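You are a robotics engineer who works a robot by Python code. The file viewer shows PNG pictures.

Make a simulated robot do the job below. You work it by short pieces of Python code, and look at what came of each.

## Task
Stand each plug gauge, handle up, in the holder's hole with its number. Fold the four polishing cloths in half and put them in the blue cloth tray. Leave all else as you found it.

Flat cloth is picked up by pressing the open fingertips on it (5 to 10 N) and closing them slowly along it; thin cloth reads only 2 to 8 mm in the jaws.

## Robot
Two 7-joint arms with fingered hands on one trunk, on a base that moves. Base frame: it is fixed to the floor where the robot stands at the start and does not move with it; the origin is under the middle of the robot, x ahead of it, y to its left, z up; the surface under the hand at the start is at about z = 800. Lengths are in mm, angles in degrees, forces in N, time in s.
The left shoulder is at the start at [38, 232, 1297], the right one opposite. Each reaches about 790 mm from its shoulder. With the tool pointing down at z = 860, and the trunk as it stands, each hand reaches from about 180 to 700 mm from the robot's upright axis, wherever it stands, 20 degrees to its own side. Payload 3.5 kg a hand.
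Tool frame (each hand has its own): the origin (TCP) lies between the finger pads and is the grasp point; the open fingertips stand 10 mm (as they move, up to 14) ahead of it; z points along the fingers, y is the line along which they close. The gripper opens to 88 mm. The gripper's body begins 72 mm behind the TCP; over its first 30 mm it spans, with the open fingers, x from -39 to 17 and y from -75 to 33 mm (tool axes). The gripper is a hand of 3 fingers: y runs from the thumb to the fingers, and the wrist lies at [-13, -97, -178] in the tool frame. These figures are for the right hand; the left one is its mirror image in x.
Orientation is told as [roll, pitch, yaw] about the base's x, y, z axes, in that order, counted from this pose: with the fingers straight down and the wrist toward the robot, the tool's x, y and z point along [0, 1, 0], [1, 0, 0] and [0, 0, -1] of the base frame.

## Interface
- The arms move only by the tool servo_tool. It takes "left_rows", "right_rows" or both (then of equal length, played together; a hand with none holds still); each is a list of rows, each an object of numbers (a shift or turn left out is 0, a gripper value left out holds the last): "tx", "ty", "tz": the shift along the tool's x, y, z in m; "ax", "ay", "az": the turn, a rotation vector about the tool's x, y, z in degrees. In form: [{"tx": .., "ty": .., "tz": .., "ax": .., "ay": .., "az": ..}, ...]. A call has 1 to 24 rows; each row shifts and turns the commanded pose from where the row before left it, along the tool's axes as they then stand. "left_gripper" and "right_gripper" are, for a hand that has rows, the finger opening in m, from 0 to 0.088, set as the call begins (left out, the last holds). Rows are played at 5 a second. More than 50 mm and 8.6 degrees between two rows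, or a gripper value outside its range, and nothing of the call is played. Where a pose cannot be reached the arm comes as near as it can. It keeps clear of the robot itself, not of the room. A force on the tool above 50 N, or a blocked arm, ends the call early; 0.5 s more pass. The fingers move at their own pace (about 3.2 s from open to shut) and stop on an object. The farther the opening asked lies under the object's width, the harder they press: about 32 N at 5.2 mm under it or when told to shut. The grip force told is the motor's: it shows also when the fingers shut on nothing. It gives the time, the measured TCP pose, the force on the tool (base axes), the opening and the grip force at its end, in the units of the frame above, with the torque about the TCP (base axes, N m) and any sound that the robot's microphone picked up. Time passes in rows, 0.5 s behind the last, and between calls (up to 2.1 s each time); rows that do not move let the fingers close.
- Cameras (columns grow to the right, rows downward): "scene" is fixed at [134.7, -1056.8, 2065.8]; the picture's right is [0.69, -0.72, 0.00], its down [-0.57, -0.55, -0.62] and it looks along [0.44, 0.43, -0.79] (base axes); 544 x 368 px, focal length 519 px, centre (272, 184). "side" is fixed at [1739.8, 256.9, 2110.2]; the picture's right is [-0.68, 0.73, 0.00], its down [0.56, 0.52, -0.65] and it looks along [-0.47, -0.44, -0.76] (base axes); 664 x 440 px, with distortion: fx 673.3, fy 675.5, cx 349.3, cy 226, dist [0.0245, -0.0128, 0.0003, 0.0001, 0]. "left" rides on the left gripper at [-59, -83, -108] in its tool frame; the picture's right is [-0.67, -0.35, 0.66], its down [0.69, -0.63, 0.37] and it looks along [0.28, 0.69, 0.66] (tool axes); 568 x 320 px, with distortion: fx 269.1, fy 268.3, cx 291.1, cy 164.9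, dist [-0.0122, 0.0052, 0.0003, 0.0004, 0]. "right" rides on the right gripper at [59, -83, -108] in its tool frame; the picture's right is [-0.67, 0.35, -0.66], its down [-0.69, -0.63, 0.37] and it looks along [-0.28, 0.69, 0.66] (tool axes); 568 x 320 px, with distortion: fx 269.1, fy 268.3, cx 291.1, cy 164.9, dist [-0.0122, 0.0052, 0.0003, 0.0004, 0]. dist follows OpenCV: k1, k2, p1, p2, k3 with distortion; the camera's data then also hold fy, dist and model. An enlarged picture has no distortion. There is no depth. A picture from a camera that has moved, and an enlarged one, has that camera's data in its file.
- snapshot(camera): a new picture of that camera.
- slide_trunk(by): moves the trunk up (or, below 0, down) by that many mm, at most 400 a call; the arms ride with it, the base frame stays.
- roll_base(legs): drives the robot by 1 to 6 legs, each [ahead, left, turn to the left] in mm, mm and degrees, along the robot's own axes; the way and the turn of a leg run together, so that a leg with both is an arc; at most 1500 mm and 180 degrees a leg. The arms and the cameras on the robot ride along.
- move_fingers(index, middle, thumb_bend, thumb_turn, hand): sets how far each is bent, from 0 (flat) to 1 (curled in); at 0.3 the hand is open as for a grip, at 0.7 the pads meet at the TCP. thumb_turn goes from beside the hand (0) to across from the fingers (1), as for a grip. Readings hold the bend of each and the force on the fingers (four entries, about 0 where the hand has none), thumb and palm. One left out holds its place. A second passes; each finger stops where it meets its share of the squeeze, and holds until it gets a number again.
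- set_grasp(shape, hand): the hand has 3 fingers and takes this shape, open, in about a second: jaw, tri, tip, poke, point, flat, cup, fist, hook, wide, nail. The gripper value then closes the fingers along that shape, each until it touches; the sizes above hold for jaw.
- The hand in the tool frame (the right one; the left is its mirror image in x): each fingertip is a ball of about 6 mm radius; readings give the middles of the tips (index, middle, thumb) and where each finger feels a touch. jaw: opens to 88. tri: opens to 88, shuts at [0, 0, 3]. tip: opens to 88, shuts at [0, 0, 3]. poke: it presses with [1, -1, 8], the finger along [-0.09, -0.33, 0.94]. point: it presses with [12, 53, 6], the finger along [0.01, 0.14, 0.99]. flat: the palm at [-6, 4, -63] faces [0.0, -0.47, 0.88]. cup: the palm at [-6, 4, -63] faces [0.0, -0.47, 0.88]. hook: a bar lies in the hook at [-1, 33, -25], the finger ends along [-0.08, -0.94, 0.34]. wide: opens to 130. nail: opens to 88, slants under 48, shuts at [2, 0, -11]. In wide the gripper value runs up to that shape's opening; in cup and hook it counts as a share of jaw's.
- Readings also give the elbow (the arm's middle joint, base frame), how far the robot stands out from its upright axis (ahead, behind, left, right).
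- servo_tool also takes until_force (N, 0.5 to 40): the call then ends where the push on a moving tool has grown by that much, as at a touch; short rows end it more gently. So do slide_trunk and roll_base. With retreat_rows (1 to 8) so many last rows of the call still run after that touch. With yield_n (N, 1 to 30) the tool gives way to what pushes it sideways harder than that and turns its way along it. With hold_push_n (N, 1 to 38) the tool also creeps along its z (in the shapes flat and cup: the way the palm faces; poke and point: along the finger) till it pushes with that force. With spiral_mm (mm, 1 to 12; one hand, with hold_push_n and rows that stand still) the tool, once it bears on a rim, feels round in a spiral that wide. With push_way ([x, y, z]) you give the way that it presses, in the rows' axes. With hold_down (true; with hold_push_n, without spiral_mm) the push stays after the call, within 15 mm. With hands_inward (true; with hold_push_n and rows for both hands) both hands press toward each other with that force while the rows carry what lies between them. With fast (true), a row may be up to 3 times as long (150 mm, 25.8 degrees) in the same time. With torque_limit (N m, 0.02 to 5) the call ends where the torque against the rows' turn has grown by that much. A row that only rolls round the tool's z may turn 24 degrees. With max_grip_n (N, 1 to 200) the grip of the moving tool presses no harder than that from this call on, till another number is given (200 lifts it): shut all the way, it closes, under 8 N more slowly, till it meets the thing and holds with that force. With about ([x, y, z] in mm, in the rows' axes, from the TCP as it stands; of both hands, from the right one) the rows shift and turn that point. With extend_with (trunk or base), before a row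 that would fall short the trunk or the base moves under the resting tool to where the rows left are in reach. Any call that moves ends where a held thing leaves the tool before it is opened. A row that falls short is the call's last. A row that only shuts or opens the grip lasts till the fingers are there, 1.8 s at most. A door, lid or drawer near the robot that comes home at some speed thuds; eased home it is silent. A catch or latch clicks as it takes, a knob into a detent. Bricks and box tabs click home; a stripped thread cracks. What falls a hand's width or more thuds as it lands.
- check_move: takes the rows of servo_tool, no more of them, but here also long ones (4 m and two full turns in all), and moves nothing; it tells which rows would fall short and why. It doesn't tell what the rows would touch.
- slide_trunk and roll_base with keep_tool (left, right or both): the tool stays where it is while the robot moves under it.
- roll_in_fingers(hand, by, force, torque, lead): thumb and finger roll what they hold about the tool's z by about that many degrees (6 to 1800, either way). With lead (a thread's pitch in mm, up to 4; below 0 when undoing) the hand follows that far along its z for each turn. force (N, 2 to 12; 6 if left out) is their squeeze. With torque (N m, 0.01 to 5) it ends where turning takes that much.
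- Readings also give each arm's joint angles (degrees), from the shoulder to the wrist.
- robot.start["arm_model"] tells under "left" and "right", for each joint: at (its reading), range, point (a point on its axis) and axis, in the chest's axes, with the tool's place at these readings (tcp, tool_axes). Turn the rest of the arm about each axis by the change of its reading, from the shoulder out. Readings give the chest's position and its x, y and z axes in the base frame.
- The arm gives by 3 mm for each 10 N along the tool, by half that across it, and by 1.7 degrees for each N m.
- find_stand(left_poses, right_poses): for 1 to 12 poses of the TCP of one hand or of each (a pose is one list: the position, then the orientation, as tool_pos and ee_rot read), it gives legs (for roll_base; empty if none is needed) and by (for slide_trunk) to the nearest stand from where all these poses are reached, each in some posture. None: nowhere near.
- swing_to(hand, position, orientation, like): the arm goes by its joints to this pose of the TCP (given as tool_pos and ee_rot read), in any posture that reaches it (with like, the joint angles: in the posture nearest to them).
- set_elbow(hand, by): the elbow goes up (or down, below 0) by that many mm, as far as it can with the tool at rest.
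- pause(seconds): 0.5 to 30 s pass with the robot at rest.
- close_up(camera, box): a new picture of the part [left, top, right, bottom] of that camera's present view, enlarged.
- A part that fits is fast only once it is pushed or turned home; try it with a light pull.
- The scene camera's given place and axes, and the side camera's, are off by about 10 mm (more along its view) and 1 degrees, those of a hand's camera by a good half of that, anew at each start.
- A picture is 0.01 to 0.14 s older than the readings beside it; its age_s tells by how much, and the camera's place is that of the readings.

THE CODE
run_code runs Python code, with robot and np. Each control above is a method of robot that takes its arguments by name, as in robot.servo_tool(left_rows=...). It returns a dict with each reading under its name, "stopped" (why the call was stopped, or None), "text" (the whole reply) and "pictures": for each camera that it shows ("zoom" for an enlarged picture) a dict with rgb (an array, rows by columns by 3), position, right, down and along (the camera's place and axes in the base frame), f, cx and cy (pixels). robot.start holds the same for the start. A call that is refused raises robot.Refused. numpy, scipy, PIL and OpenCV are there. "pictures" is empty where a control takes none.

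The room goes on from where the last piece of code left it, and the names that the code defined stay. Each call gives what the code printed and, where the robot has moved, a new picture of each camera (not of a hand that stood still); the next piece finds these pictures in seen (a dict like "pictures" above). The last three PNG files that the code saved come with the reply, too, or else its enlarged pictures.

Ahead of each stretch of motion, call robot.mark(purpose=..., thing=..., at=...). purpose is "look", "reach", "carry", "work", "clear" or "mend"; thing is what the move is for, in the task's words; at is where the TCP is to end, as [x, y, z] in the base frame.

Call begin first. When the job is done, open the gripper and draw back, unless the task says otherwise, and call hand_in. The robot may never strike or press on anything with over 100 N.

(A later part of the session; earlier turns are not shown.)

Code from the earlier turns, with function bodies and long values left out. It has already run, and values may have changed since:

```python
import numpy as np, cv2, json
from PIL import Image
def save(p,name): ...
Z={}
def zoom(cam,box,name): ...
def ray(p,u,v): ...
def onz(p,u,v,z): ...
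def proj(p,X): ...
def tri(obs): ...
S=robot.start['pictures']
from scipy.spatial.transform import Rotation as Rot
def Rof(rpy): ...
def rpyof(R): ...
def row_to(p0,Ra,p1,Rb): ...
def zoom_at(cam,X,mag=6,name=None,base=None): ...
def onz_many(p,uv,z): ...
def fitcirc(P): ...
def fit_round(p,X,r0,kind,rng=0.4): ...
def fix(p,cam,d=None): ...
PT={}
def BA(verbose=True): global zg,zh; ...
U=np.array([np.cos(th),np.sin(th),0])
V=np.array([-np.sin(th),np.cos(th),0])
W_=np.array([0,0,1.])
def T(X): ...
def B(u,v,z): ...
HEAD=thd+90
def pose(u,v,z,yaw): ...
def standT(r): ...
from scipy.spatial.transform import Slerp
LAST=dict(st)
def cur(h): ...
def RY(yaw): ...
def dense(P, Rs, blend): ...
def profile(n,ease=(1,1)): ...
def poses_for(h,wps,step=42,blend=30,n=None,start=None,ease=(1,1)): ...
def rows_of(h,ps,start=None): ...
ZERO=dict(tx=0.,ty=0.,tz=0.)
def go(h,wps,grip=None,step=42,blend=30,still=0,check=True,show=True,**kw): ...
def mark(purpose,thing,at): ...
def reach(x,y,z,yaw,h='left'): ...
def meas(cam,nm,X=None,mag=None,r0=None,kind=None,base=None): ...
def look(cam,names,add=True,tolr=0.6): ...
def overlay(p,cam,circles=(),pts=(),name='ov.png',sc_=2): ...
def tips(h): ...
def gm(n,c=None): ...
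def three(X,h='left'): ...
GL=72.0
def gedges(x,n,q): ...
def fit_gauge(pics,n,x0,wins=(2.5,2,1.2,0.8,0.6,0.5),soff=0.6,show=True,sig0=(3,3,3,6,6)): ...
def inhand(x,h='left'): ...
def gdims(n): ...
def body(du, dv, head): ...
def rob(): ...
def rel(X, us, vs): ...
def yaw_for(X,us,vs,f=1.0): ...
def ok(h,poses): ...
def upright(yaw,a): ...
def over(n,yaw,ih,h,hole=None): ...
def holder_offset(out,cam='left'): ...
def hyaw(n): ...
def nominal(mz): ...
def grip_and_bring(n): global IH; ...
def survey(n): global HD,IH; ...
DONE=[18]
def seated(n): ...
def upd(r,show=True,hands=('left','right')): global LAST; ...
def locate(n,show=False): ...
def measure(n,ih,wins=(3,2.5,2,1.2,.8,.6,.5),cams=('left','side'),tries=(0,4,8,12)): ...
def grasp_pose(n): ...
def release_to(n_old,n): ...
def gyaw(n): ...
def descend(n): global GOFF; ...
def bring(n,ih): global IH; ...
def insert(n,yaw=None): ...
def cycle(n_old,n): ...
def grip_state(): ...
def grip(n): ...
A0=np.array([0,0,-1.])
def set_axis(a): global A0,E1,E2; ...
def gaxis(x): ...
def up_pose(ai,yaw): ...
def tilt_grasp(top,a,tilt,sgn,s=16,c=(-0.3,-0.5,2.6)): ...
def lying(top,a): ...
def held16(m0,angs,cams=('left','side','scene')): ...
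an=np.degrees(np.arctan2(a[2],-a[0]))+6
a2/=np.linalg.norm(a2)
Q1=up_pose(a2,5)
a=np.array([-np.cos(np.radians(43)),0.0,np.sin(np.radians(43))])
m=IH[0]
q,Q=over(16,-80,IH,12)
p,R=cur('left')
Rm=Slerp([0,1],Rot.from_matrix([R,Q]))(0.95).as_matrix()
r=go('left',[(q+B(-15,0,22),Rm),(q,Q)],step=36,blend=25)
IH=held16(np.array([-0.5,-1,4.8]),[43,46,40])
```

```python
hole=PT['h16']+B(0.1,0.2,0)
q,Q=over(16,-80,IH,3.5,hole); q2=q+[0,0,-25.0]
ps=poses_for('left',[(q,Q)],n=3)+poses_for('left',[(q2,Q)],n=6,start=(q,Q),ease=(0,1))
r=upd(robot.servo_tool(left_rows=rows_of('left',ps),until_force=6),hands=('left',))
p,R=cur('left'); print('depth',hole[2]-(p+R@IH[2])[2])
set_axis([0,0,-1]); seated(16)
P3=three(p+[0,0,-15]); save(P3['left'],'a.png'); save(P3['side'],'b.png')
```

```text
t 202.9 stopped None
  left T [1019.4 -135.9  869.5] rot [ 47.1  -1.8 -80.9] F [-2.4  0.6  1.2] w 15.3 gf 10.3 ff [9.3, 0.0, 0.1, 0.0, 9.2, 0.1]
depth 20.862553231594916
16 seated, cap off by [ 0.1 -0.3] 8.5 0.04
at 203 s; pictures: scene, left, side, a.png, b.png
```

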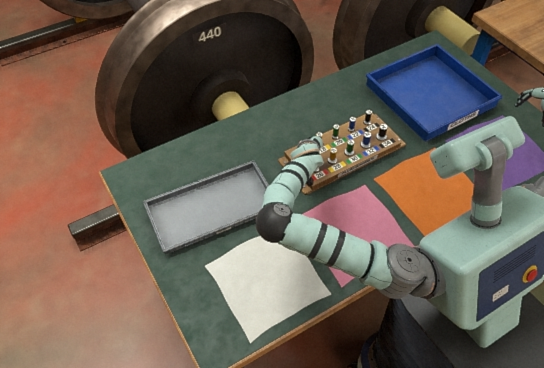

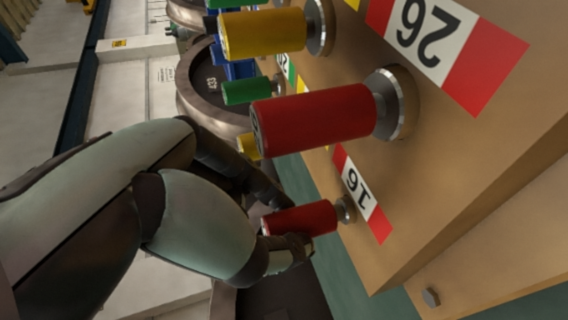

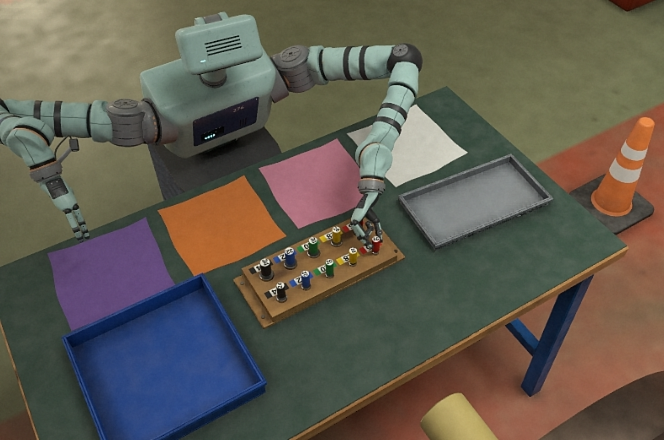

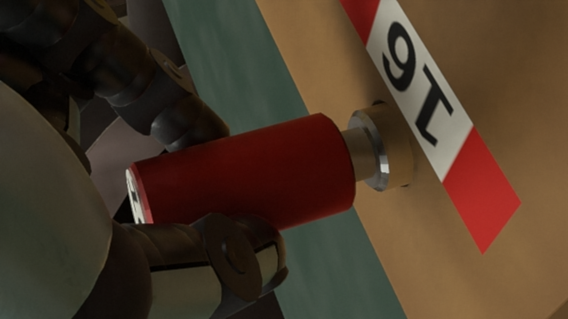

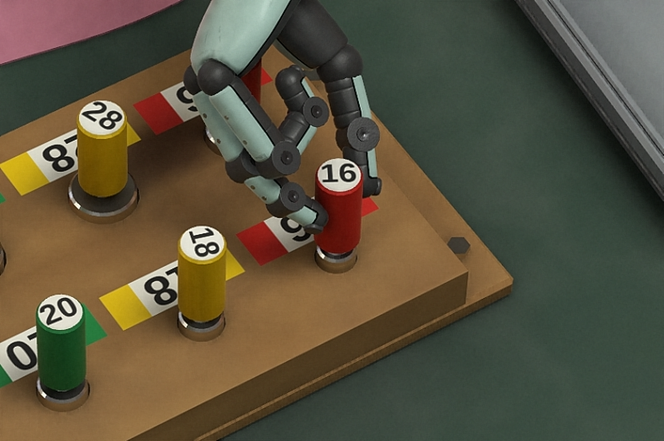

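```python
sc=fix(S['scene'],'scene'); sd=fix(S['side'],'side')
def ortho(p,u0,u1,v0,v1,z,res=1.0):
    uu,vv=np.meshgrid(np.arange(u0,u1,res),np.arange(v1,v0,-res))
    X=uu[...,None]*U+vv[...,None]*V+z*W_; uv=proj(p,X.reshape(-1,3)).reshape(*uu.shape,2)-0.5
    return cv2.remap(p['rgb'],uv[...,0].astype(np.float32),uv[...,1].astype(np.float32),cv2.INTER_CUBIC)
def grid(im,u0,v1,res=1.0,step=50):
    im=im.copy(); H,W=im.shape[:2]
    for u in np.arange(np.ceil(u0/step)*step,u0+W*res,step):
        x_=int((u-u0)/res); cv2.line(im,(x_,0),(x_,8),(255,255,0),1); cv2.putText(im,'%d'%u,(x_-14,20),0,0.35,(255,255,0),1)
    for v in np.arange(np.floor(v1/step)*step,v1-H*res,-step):
        y_=int((v1-v)/res); cv2.line(im,(0,y_),(8,y_),(255,255,0),1); cv2.putText(im,'%d'%v,(10,y_+4),0,0.35,(255,255,0),1)
    return im
o1=ortho(sd,540,1800,-620,-260,802); o2=ortho(sc,540,1800,-620,-260,802)
Image.fromarray(np.concatenate([grid(o1,540,-260),grid(o2,540,-260)])).save('a.png')
b=fix(robot.snapshot(camera='side')['pictures']['side'],'side'); Z['bs']=zoom_at('side',B(1565,-130,830),mag=2.3,base=b); overlay(Z['bs'],'side',name='b.png')
b=fix(robot.snapshot(camera='scene')['pictures']['scene'],'scene'); Z['bc']=zoom_at('scene',B(1565,-115,830),mag=3.5,base=b); overlay(Z['bc'],'scene',name='c.png')
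```

```text
at 203 s; pictures: a.png, b.png, c.png
```

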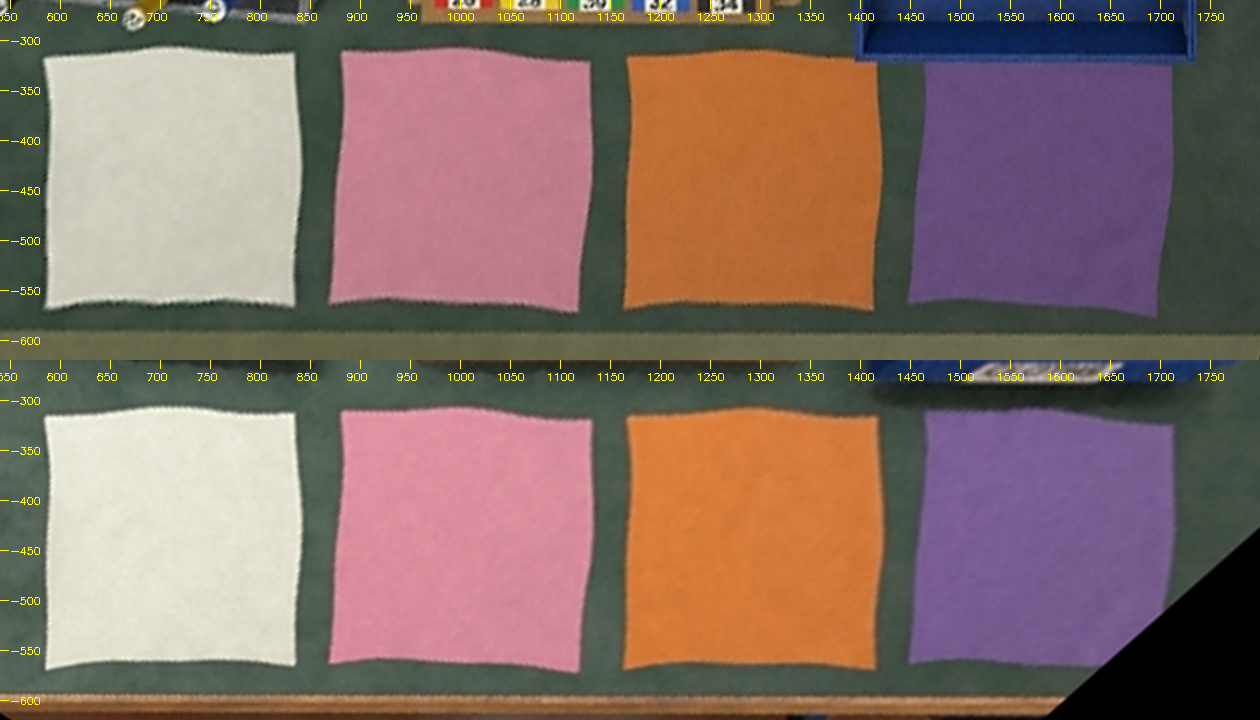

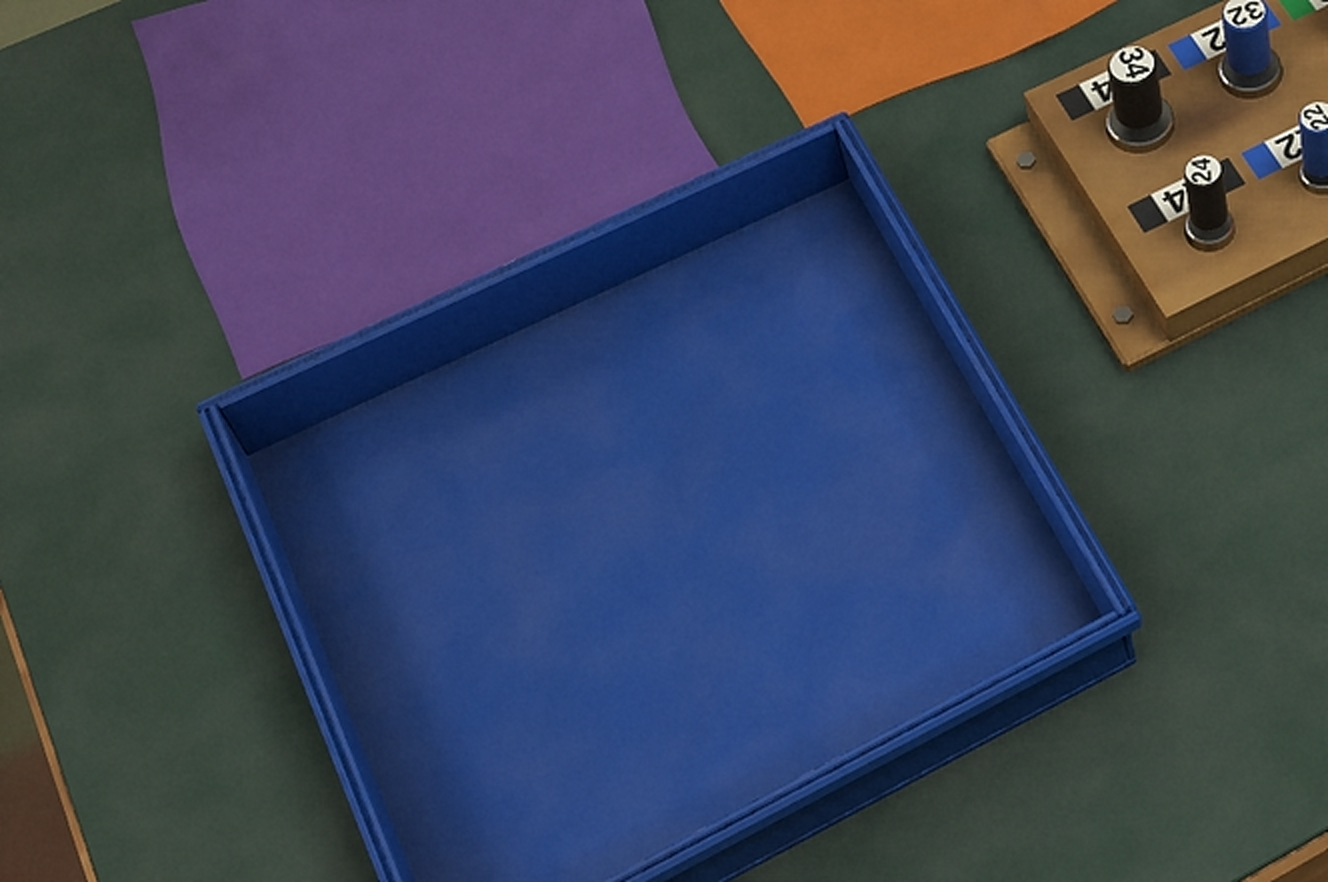

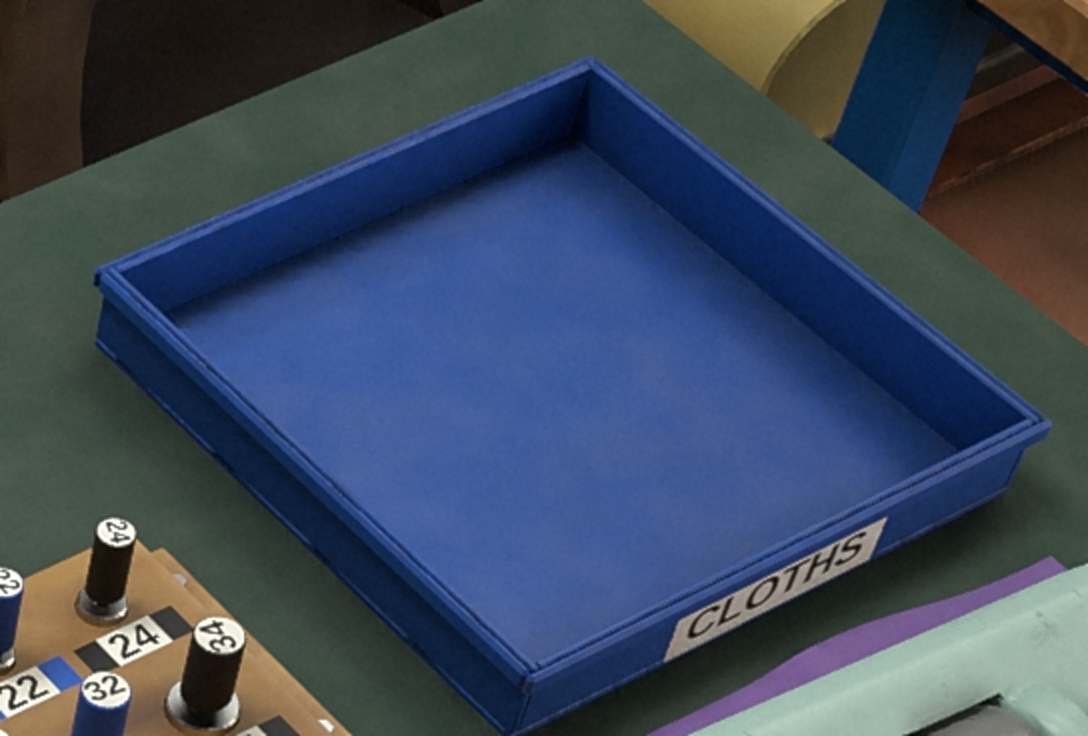

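```python
bs=fix(Z['bs'],'side'); bc=fix(Z['bc'],'scene')
for nm,a,b in [('NL',(837,125),(540,662)),('NR',(219,405),(1030,420)),('FL',(1116,614),(118,269))]:
    X,e=tri([(bs,a[0]/2,a[1]/2),(bc,b[0]/2,b[1]/2)]); print(nm,T(X),e)
print('FR',T(onz(bc,295,35,X[2])))
for z in (803,806): print('floor',z,T(onz(bs,849/2,178/2,z)),T(onz(bs,249/2,454/2,z)),T(onz(bc,581/2,70,z)))
def cmask(im,u,v,u0=540,v1=-260,tol=None):
    lab=cv2.cvtColor(cv2.GaussianBlur(im,(0,0),1),cv2.COLOR_RGB2LAB).astype(float); c=lab[int(v1-v),int(u-u0)]; bg=lab[int(v1+440),20]
    m=(np.linalg.norm(lab-c,axis=2)<0.5*np.linalg.norm(c-bg)).astype(np.uint8); n,l=cv2.connectedComponents(m); return l==l[int(v1-v),int(u-u0)]
CL={}
for nm,uc in [('white',711),('pink',1000),('orange',1290),('purple',1580)]:
    m1=cmask(o1,uc,-440); m2=cmask(o2,uc,-440); out=[]
    for m in (m1,m2):
        row=np.where(m[180])[0]; ul,ur=540+row.min(),540+row.max(); c=(ul+ur)/2
        e=[(-260-np.where(m[:,int(c+d-540)])[0].min(),-260-np.where(m[:,int(c+d-540)])[0].max()) for d in (-100,-50,0,50,100)]
        print(nm,ul,ur,[(int(a),int(b)) for a,b in e])
```

```text
NL [1410.  -278.2  851.7] [1.4, 1.4]
NR [1721.6 -279.2  850.5] [0.0, 0.0]
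FL [1412.1   37.5  849.7] [0.4, 0.4]
FR [1721.5   33.4  849.7]
floor 803 [1409.8 -279.9  803. ] [1721.5 -281.   803. ] [1727.7   30.4  803. ]
floor 806 [1410.2 -277.7  806. ] [1721.3 -278.8  806. ] [1724.6   27.9  806. ]
white 588 840 [(-315, -563), (-312, -559), (-307, -561), (-312, -558), (-314, -563)]
white 587 841 [(-315, -564), (-311, -560), (-307, -560), (-312, -559), (-314, -563)]
pink 877 1131 [(-312, -559), (-310, -559), (-308, -562), (-315, -562), (-321, -570)]
pink 877 1131 [(-311, -558), (-310, -558), (-308, -562), (-314, -563), (-320, -570)]
orange 1167 1421 [(-316, -563), (-313, -561), (-311, -562), (-315, -562), (-321, -566)]
orange 1168 1422 [(-315, -563), (-313, -560), (-309, -563), (-315, -561), (-318, -566)]
purple 1457 1711 [(-320, -559), (-321, -560), (-317, -564), (-322, -566), (-323, -574)]
purple 1458 1713 [(-312, -558), (-312, -559), (-311, -563), (-317, -565), (-325, -526)]
at 203 s; pictures: none, as the robot has not moved
```

```python
CL={'white':(714,-439,-438.5),'pink':(1004,-435,-445),'orange':(1294,-439,-442.5),'purple':(1585,-435.5,-449.5)}
def RP(pitch,yaw=0,roll=0):  # pitch>0: fingers point forward, away from the robot
    return Rot.from_rotvec(yaw*W_,degrees=True).as_matrix()@Rot.from_rotvec(pitch*U,degrees=True).as_matrix()@Rot.from_rotvec(roll*V,degrees=True).as_matrix()@RY(0)
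print(T(RP(20)[:,2]))
u0,v0,h0=rob()
def chk2(L,R_):
    return robot.check_move(left_rows=rows_of('left',L),right_rows=rows_of('right',R_))['text'].split('fingertips')[0][:600]
pl,Rl=cur('left'); pr,Rr_=cur('right')
for ah in (400,440,480):
  for half in (95,):
    seq=[(ah,930,0),(ah,806,0),(ah,990,0),(820,975,22),(820,915,22),(720,815,22),(720,950,10),(ah,950,0)]
    L=[(pl+[0,0,80],Rl)]+[(B(u0-half,v0+a,z),RP(pt)) for a,z,pt in seq]; R_=[(pr,Rr_)]+[(B(u0+half,v0+a,z),RP(pt)) for a,z,pt in seq]
    print(ah,half,chk2(L,R_))
print(LAST['right_joint angles'],T(LAST['right_elbow']))
```

```text
[ 0.   0.3 -0.9]
400 95 left hand would fall short: row 2, 3, 4 (row 2: joint 1, 4 at its end (1 is at the shoulder); short by 10.0 mm and 3.0 degrees; another posture of the arm reaches the last pose; with extend_with the robot looks for a place from which the rows are in reach)
right hand would fall short: row 2, 3, 4, 5, 6, 7, 8, 9 (row 2: joint 4 at its end (1 is at the shoulder); short by 213.0 mm and 0.0 degrees; another posture of the arm reaches the last pose; with extend_with the robot looks for a place from which the rows are in reach)
left 
440 95 right hand would fall short: row 2, 3, 4, 5, 6, 7, 8, 9 (row 2: joint 2 at its end (1 is at the shoulder); short by 4.0 mm and 0.0 degrees; another posture of the arm reaches the last pose; with extend_with the robot looks for a place from which the rows are in reach)
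left 
480 95 every row is in reach
left 
[-59.2, 72.6, 104.7, 128.5, 132.1, -87.2, 42.3] [1671.9 -820.4 1053. ]
at 203 s; pictures: scene, side
```

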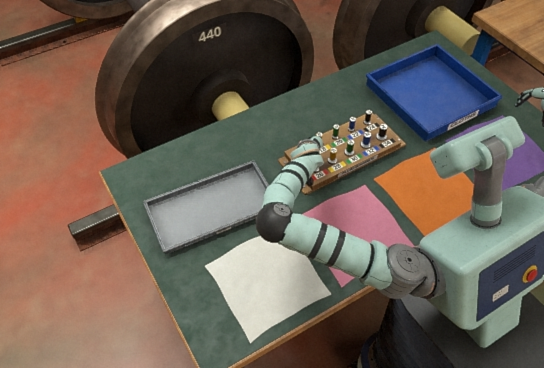

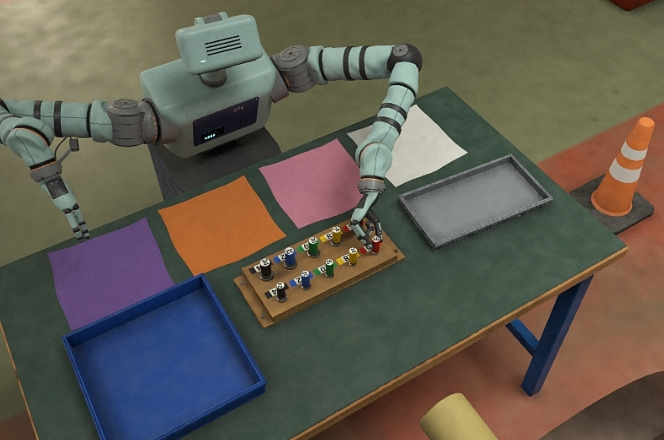

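```python
def go2(wl,wr,grip=None,step=40,blend=30,still=0,check=True,n=None,ease=(1,1),tail=None,**kw):
    if n is None: n=max(len(poses_for('left',wl,step,blend,ease=ease)),len(poses_for('right',wr,step,blend,ease=ease)))
    a={}
    for h,w in (('left',wl),('right',wr)):
        ps=poses_for(h,w,step,blend,n=n,ease=ease)
        if tail: ps+=tail[h]
        a[h+'_rows']=rows_of(h,ps)+[ZERO]*still
    if check:
        t=robot.check_move(**a)['text']
        if not t.startswith('every row is in reach'): raise RuntimeError(t[:900])
    if grip is not None: a['left_gripper']=a['right_gripper']=grip/1000
    r=upd(robot.servo_tool(**a,**kw)); print('  joints',r['left_joint angles'],r['right_joint angles'],'elbows',T(r['left_elbow']),T(r['right_elbow'])); return r
HALF=95; AH=510
p,R=cur('left')
mark('clear','plug gauge 16',p+[0,0,70])
r=upd(robot.servo_tool(left_rows=[ZERO],left_gripper=0.031),show=False); DONE.append(16)
pr,Rr_=cur('right')
mark('reach','white polishing cloth',B(CL['white'][0]-HALF,CL['white'][1],806))
r=go2([(p+[0,0,85],R),(B(u0-HALF,v0+AH,955),RP(0))],[(B(u0+330,v0+AH-10,965),RP(0)),(B(u0+HALF,v0+AH,955),RP(0))],step=36,blend=50)
seated(16)
if r['stopped'] is None:
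    r=upd(robot.set_grasp(shape='jaw',hand='left'),show=False)
    u0,v0,h0=rob()
    r=upd(robot.roll_base(legs=[body(CL['white'][0]-u0,-439-AH-v0,h0)+[float(HEAD-h0)]])); print(rob())
```

```text
t 210.7 stopped None
  left T [1065.9 -294.2  954.8] rot [-0.2  0.2 -0.2] F [-0.6  0.8  2.5] w 31.3 gf 0.1 ff [0.0, 0.0, 0.0, 0.0, 0.0, 0.0]
  right T [1255.7 -294.5  956.2] rot [ 0.1 -0.1 -0. ] F [ 1.5 -1.4 -0.4] w 87.7 gf 0.0 ff [0.1, 0.1, 0.1, 0.0, 0.1, 0.0]
  joints [152.9, 65.7, -107.5, 124.0, 109.5, -79.5, 111.8] [107.7, 59.6, -51.5, 124.2, 119.9, -130.6, 131.0] elbows [ 789.2 -488.5 1205. ] [1543.1 -407.7 1054. ]
16 seated, cap off by [0.2 0.2] 8.52 0.04
t 214.8 stopped None
  left T [ 616.7 -439.4  955.4] rot [-0.2  0.1 -0.3] F [ 0.8  0.8 -1.2] w 87.0 gf 0.1 ff [0.0, 0.0, 0.1, 0.0, 0.0, 0.1]
  right T [ 806.5 -439.9  956.6] rot [ 0.  -0.2 -0.1] F [-0.9  0.1 -0.5] w 87.7 gf 0.0 ff [0.0, 0.1, 0.0, 0.0, 0.1, 0.1]
(np.float64(715.1560327860745), np.float64(-950.1934849122484), 75.3)
at 215 s; pictures: scene, right, left, side, 761_zoom.png
```

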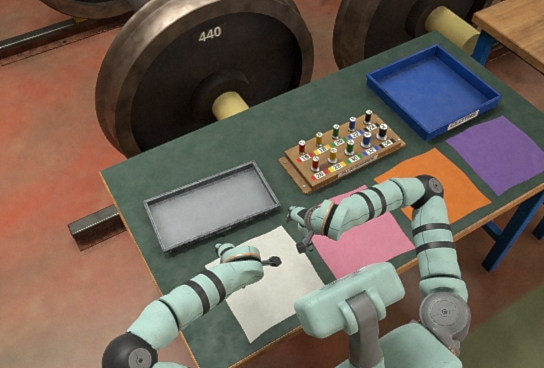

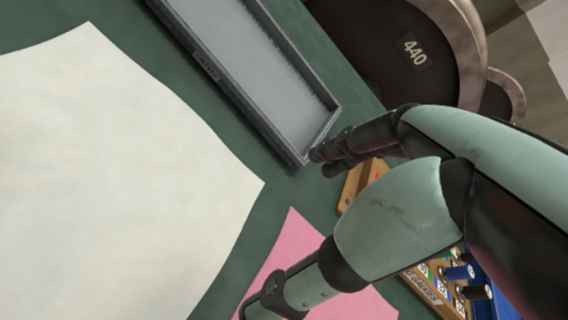

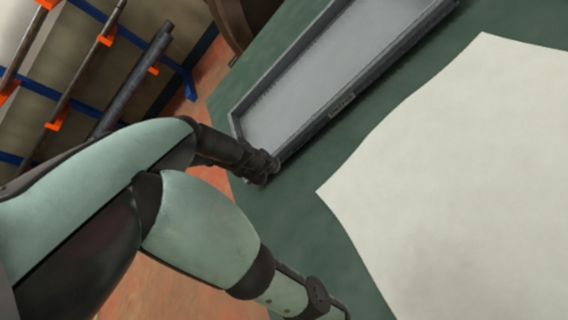

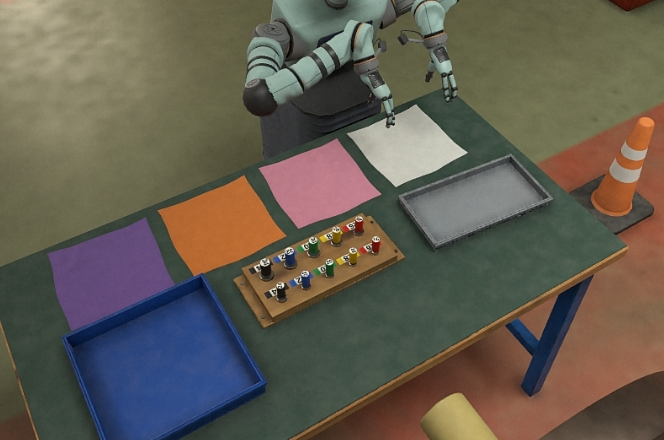

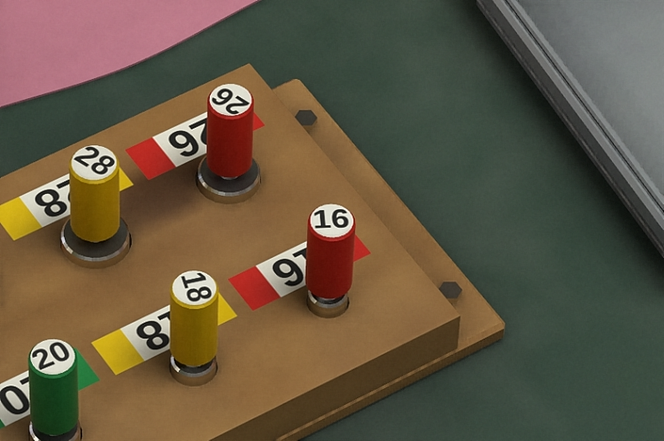

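```python
OPEN=46
def cloth_pts(nm,z):
    uc,vl,vr=CL[nm]; yaw=np.degrees(np.arctan2(vr-vl,200)); vm=(vl+vr)/2; d=np.array([np.cos(np.radians(yaw)),np.sin(np.radians(yaw))])*HALF
    return B(uc-d[0],vm-d[1],z),B(uc+d[0],vm+d[1],z),RP(0,yaw)
def to_cloth(nm):
    a,b,Q=cloth_pts(nm,816); mark('reach',nm+' polishing cloth',a-[0,0,6])
    return go2([(a+[0,0,50],Q),(a,Q)],[(b+[0,0,50],Q),(b,Q)],grip=OPEN,step=24,blend=40)
def press():
    r=upd(robot.servo_tool(left_rows=[ZERO]*4,right_rows=[ZERO]*4,hold_push_n=6)); print(r['left_fingertips'],r['right_fingertips']); return r
r=to_cloth('white')
r=press()
print(r['text'][:200])
```

```text
t 216.7 stopped None
  left T [ 619.3 -438.8  816. ] rot [-0.1  0.2  0.2] F [-0.4  0.8  2.2] w 45.9 gf 0.0 ff [0.1, 0.0, 0.1, 0.0, 0.1, 0.1]
  right T [ 810.  -438.   815.8] rot [ 0.1 -0.1 -0.1] F [ 0.7 -1.5  1.7] w 45.6 gf 0.0 ff [0.0, 0.0, 0.0, 0.1, 0.1, 0.0]
  joints [136.0, 57.8, -112.9, 129.9, 81.9, -75.6, 131.7] [84.8, 54.6, -54.4, 130.6, 92.5, -125.1, 129.0] elbows [ 362.4 -572.5 1145. ] [1103.9 -557.1  942. ]
t 217.8 stopped None
  left T [ 619.6 -439.3  812.9] rot [-0.1  0.2  0.2] F [-1.3  0.4  3.3] w 45.9 gf 0.0 ff [0.1, 0.0, 0.0, 0.1, 0.1, 0.0]
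  right T [ 809.6 -438.2  812.5] rot [ 0.  -0.1 -0.1] F [ 0.6 -1.3  1.6] w 45.6 gf 0.1 ff [0.0, 0.1, 0.0, 0.0, 0.0, 0.0]
[[-4.7, 29.4, 3.2], [9.0, 29.2, 3.5], [-0.8, -28.5, 2.8]] [[5.2, 27.6, 3.0], [-9.1, 29.1, 3.4], [0.3, -29.5, 2.8]]
time: 217.8
left_tool_pos: [484.0, -585.3, 812.9]
left_ee_rot: [-0.1, 0.2, 75.1]
left_wrist_force: [-1.2, 0.7, 3.3]
left_mean force: [-1.46, 0.37, 1.82]
left_wrist_torque: [-0.32, 0.13, -0.25]
left_gr
at 218 s; pictures: scene, right, left, side
```

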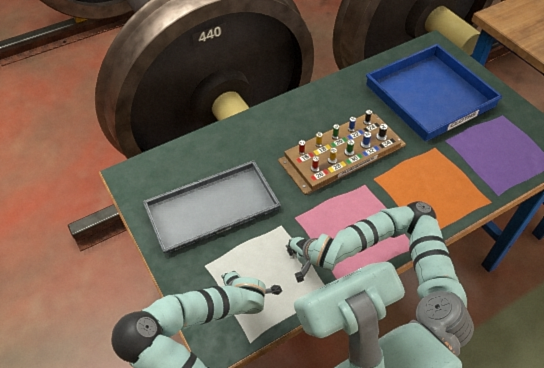

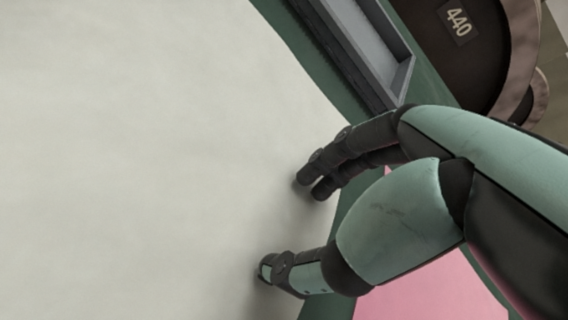

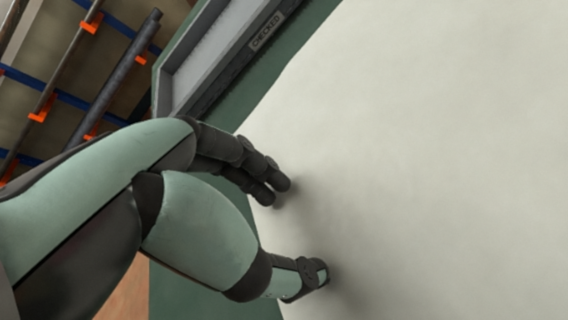

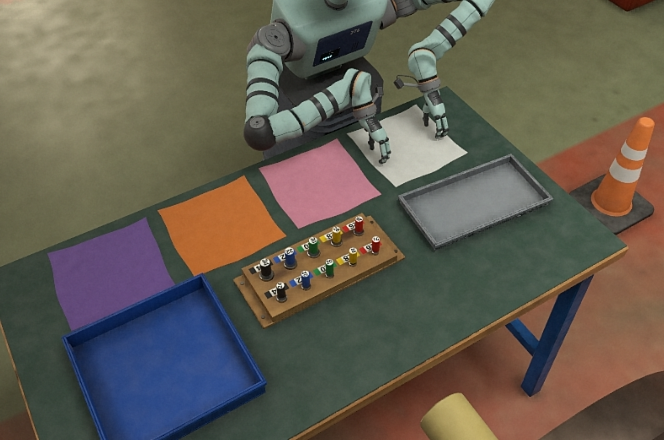

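```python
def press(n=6,f=8):
    r=upd(robot.servo_tool(left_rows=[ZERO]*n,right_rows=[ZERO]*n,hold_push_n=f)); print(r['left_fingertips'],r['right_fingertips'],r.get('left_touch'),r.get('right_touch')); return r
r=press()
```

```text
t 219.2 stopped None
  left T [ 619.5 -439.1  810.9] rot [ 0.  -0.1  0.2] F [-2.   3.5  8.6] w 46.2 gf 0.1 ff [0.0, 0.0, 0.0, 0.0, 0.1, 0.0]
  right T [ 809.5 -438.   810.8] rot [ 0.  -0.3 -0.2] F [-0.  -1.   8.4] w 45.6 gf 0.1 ff [0.1, 0.0, 0.0, 0.1, 0.0, 0.1]
[[-4.7, 29.4, 3.2], [10.0, 28.7, 2.8], [-0.8, -28.5, 2.8]] [[5.2, 27.6, 3.0], [-9.1, 29.1, 3.4], [0.3, -29.5, 2.8]] None None
at 219 s; pictures: scene, side
```

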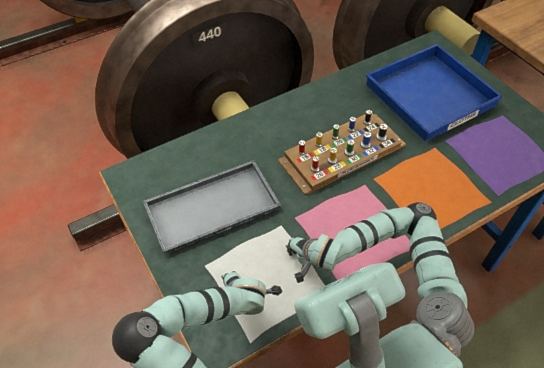

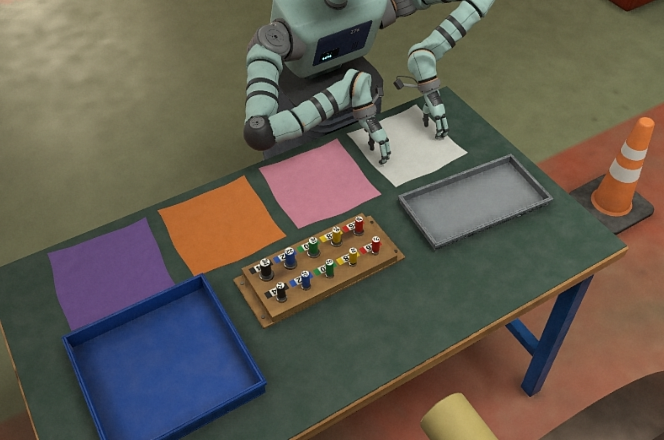

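```python
def pinch():
    r=upd(robot.servo_tool(left_rows=[ZERO]*10,right_rows=[ZERO]*10,left_gripper=0.0,right_gripper=0.0,hold_push_n=8,max_grip_n=25)); print(r['left_fingertips'],r['right_fingertips'],r.get('left_touch'),r.get('right_touch')); return r
mark('work','white polishing cloth',cur('left')[0])
r=pinch()
def view(X,mag=3.5,cams=('side','scene'),names='ab'):
    for cam,k in zip(cams,names):
        b=fix(robot.snapshot(camera=cam)['pictures'][cam],cam); Z[k]=zoom_at(cam,X,mag=mag,base=b); overlay(Z[k],cam,name=k+'.png',sc_=2 if cam=='side' else 1)
view(B(714,-439,820),cams=('side',))
```

```text
t 221.7 stopped stopped in row 3 (left hand): the held thing left the tool; the commanded pose is now the measured one
  left T [ 619.9 -439.7  811.3] rot [-0.1  0.   0.1] F [-0.4  0.8  4.5] w 3.7 gf 0.0 ff [0.0, 0.0, 0.1, 0.0, 0.0, 0.0]
  right T [ 809.1 -438.6  811.1] rot [ 0.1 -0.2 -0.1] F [-1.5  0.1  3. ] w 6.5 gf 25.0 ff [0.1, 0.1, 0.0, 0.1, 0.0, 0.0]
[[-5.1, 7.5, 3.5], [9.6, 13.7, 3.1], [0.2, -6.3, 3.2]] [[4.9, 1.3, 3.5], [-8.9, 7.3, -0.5], [-0.5, -8.2, 1.4]] None None
at 222 s; pictures: scene, right, left, side, a.png
```

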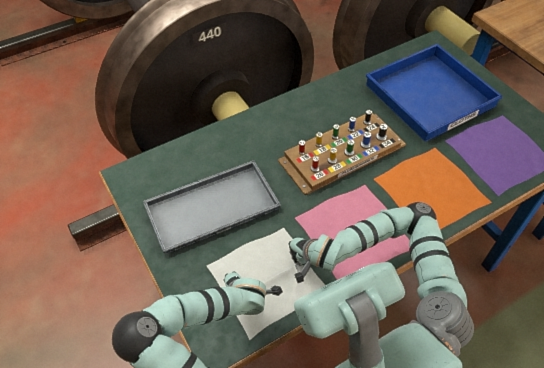

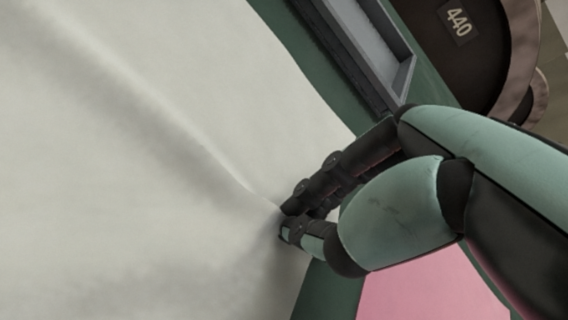

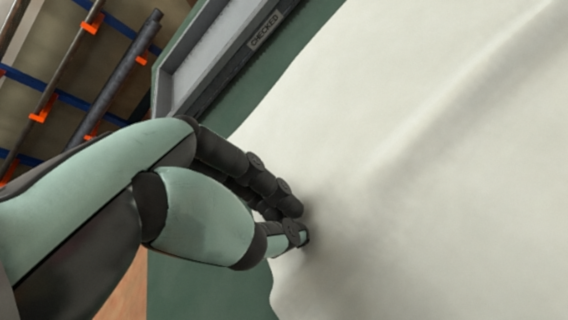

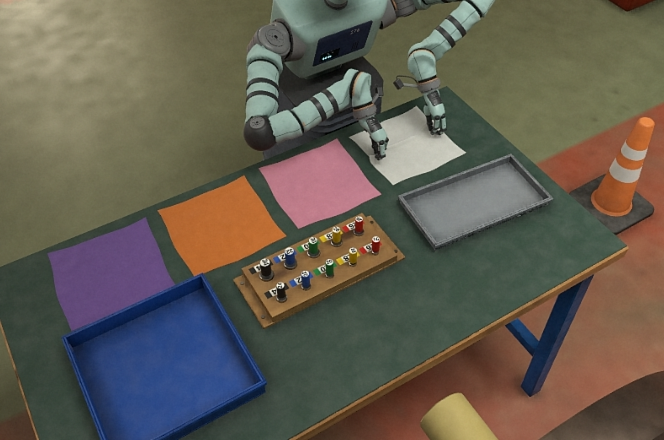

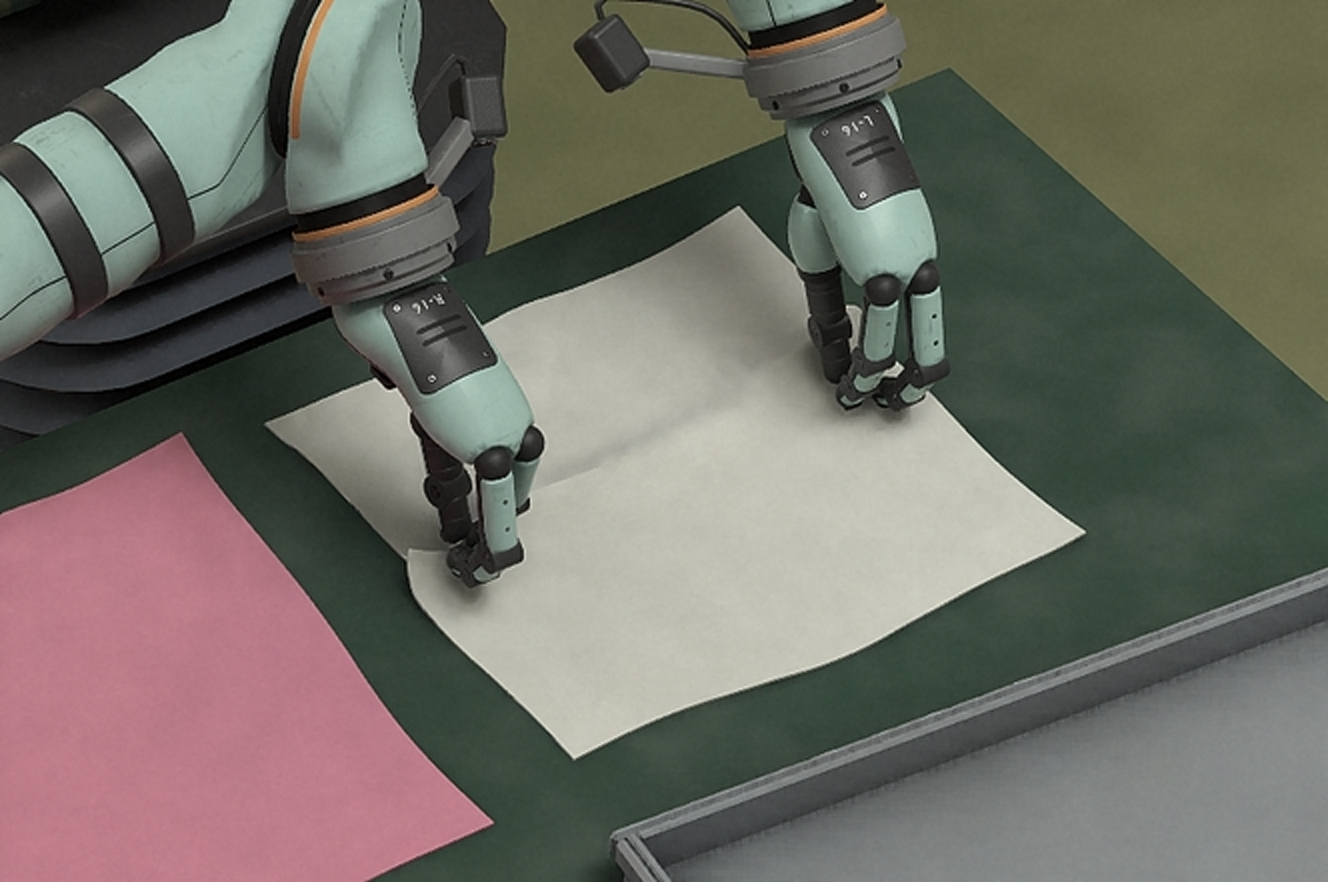

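```python
print(LAST['text'].split('trunk travel')[0])
def handviews(name='h.png',mag=2.2,off=(0,0,5)):
    ims=[]
    for h in ('left','right'):
        p,R=cur(h); b=fix(robot.snapshot(camera=h)['pictures'][h],h); ims.append(zoom_at(h,p+R@np.array(off),mag=mag,base=b)['rgb'])
    Image.fromarray(np.concatenate(ims,1)).save(name)
handviews()
view(cur('left')[0],mag=6,cams=('side',),names='a'); view(cur('right')[0],mag=6,cams=('side',),names='b')
```

```text
time: 221.7
left_tool_pos: [484.2, -585.8, 811.3]
left_ee_rot: [-0.1, 0.0, 75.0]
left_wrist_force: [-0.2, 0.9, 4.5]
left_mean force: [-0.32, 1.98, 4.04]
left_wrist_torque: [0.1, -0.01, -0.22]
left_grip_width: 3.7
left_gripper_force: 0.0
left_shape: jaw
left_bend: [0.68, 0.63, 0.7, 1.0]
left_finger forces: [0.0, 0.0, 0.1, 0.0, 0.0, 0.0]
left_fingertips: [[-5.1, 7.5, 3.5], [9.6, 13.7, 3.1], [0.2, -6.3, 3.2]]
left_joint angles: [135.1, 57.2, -113.0, 129.9, 80.7, -75.8, 132.6]
left_elbow: [203.0, -645.0, 1142.0]
right_tool_pos: [667.2, -634.0, 811.1]
right_ee_rot: [0.1, -0.2, 74.8]
right_wrist_force: [-1.4, 0.5, 3.0]
right_mean force: [-1.47, 0.1, 3.39]
right_wrist_torque: [0.12, 0.03, -0.02]
right_grip_width: 6.5
right_gripper_force: 25.0
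right_shape: jaw
right_bend: [0.71, 0.71, 0.64, 1.0]
right_finger forces: [0.1, 0.1, 0.0, 0.1, 0.0, 0.0]
right_fingertips: [[4.9, 1.3, 3.5], [-8.9, 7.3, -0.5], [-0.5, -8.2, 1.4]]
right_joint angles: [84.0, 54.3, -54.8, 130.5, 91.1, -124.7, 128.8]
right_elbow: [921.0, -826.0, 939.0]
left joints allow a turn about the tool's z of: [50.0, -90.0]
right joints allow a turn about the tool's z of: [30.0, -150.0]
at 222 s; pictures: h.png, a.png, b.png
```

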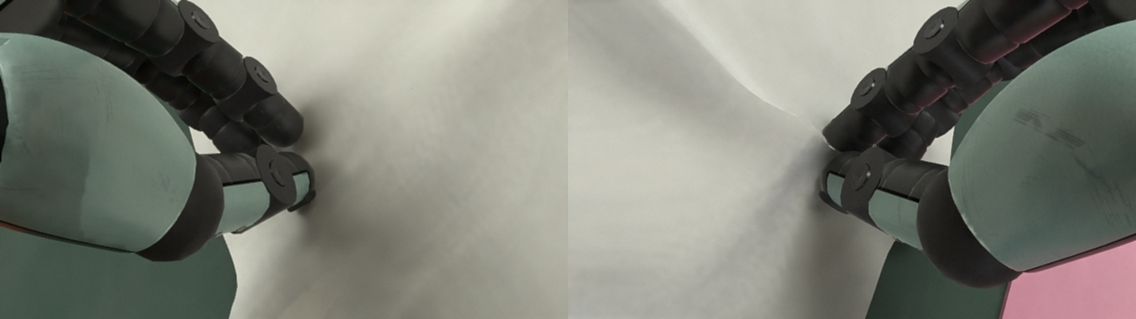

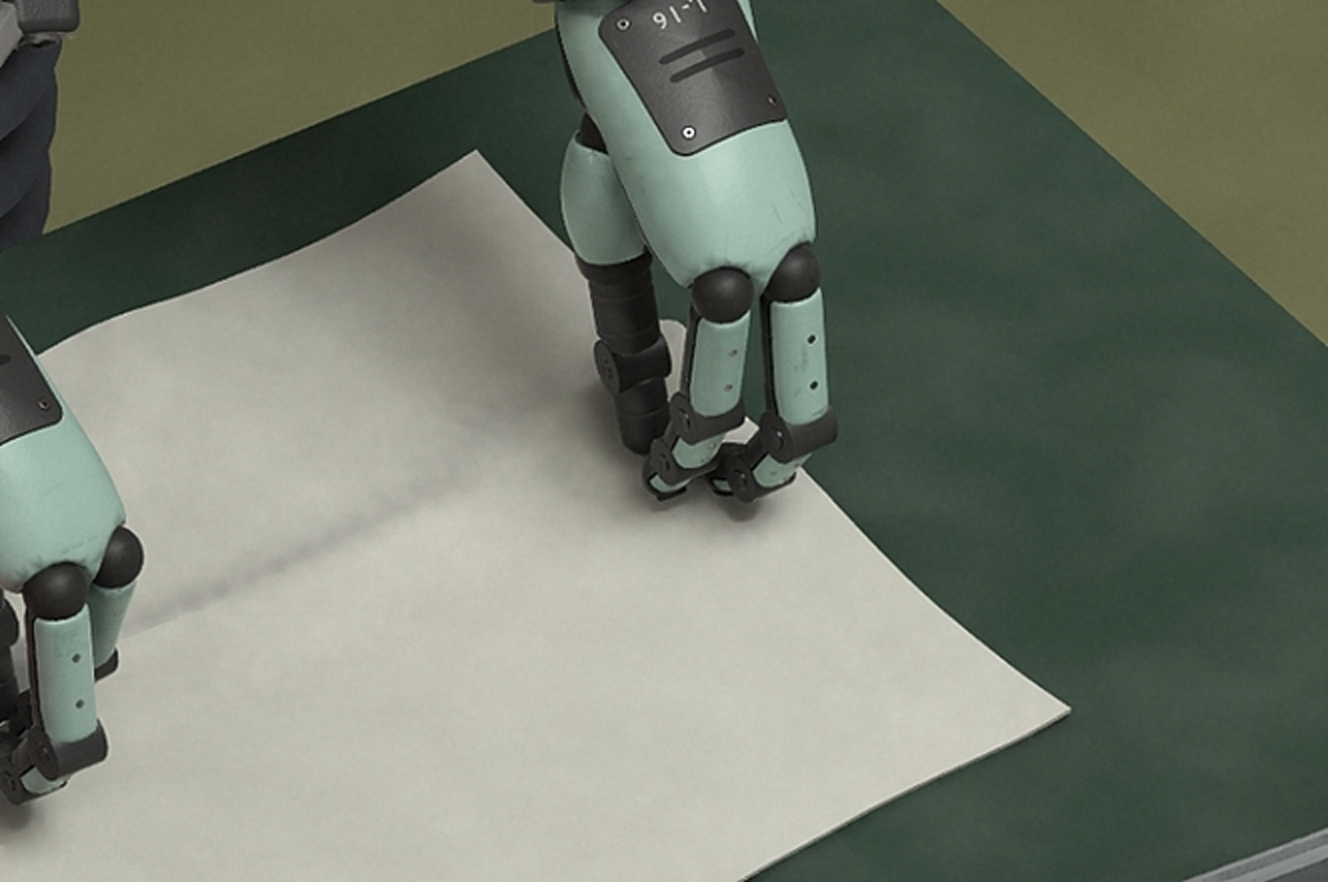

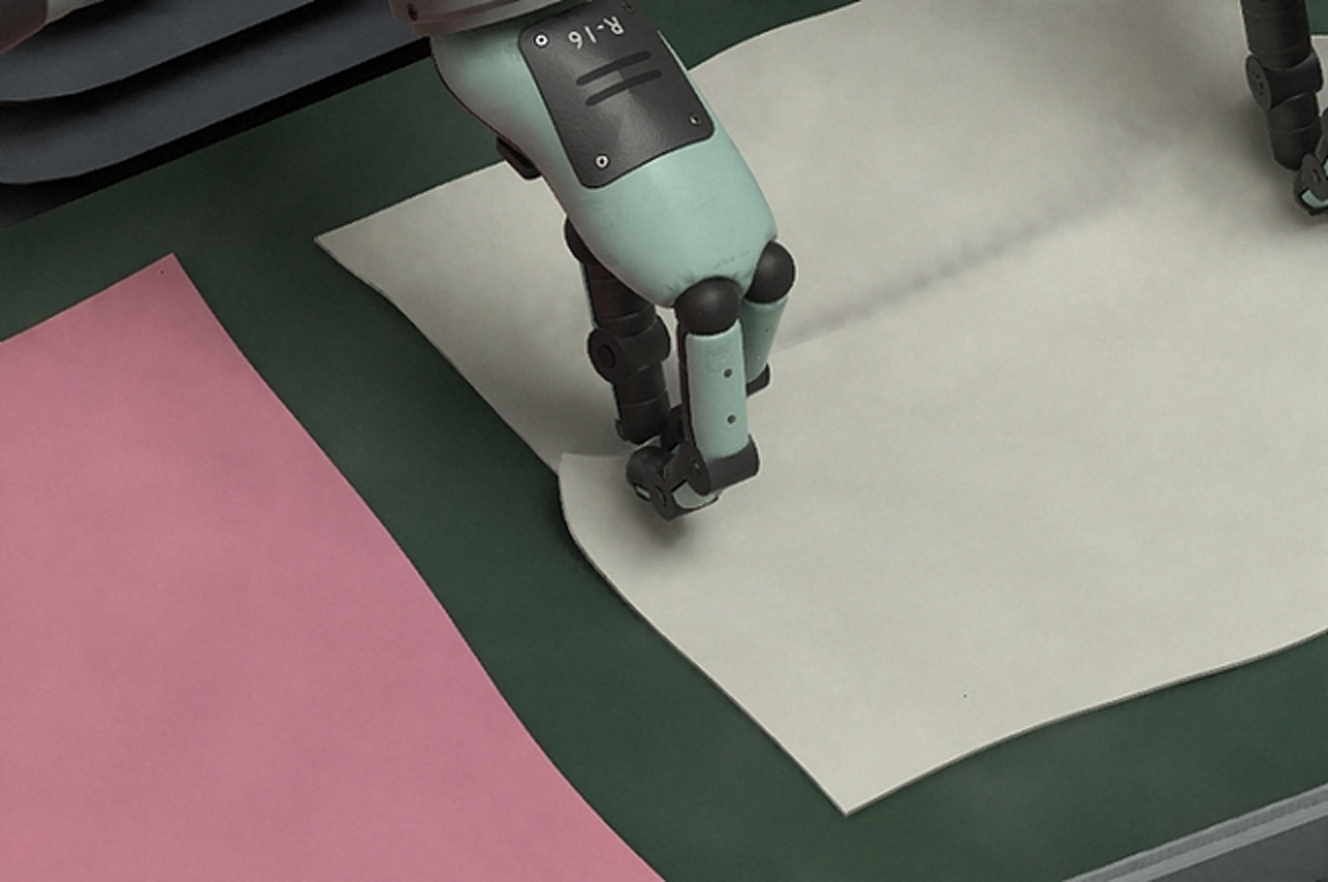

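```python
r=upd(robot.servo_tool(left_rows=[ZERO]*4,left_gripper=0.0,hold_push_n=8,max_grip_n=25)); print(r['left_fingertips'],r['right_fingertips'],r['left_bend'])
handviews()
view(cur('left')[0],mag=6,cams=('side',),names='a')
```

```text
t 222.8 stopped None
  left T [ 619.5 -439.7  809.8] rot [-0.2  0.2  0.2] F [-0.6  1.4  3.4] w 0.0 gf 25.4 ff [0.0, 0.1, 0.0, 0.0, 0.0, 0.0]
  right T [ 808.9 -438.8  811.5] rot [ 0.  -0.2 -0.1] F [-1.7 -1.4  3.9] w 2.0 gf 24.8 ff [0.1, 0.0, 0.0, 0.0, 0.0, 0.0]
[[-5.8, -1.6, 2.0], [8.3, 4.3, 2.1], [0.7, 4.7, 0.8]] [[6.2, 0.4, 3.5], [-9.2, 5.9, -0.3], [0.0, -6.6, 1.1]] [0.72, 0.71, 0.7, 1.0]
at 223 s; pictures: scene, right, left, side, h.png, a.png
```

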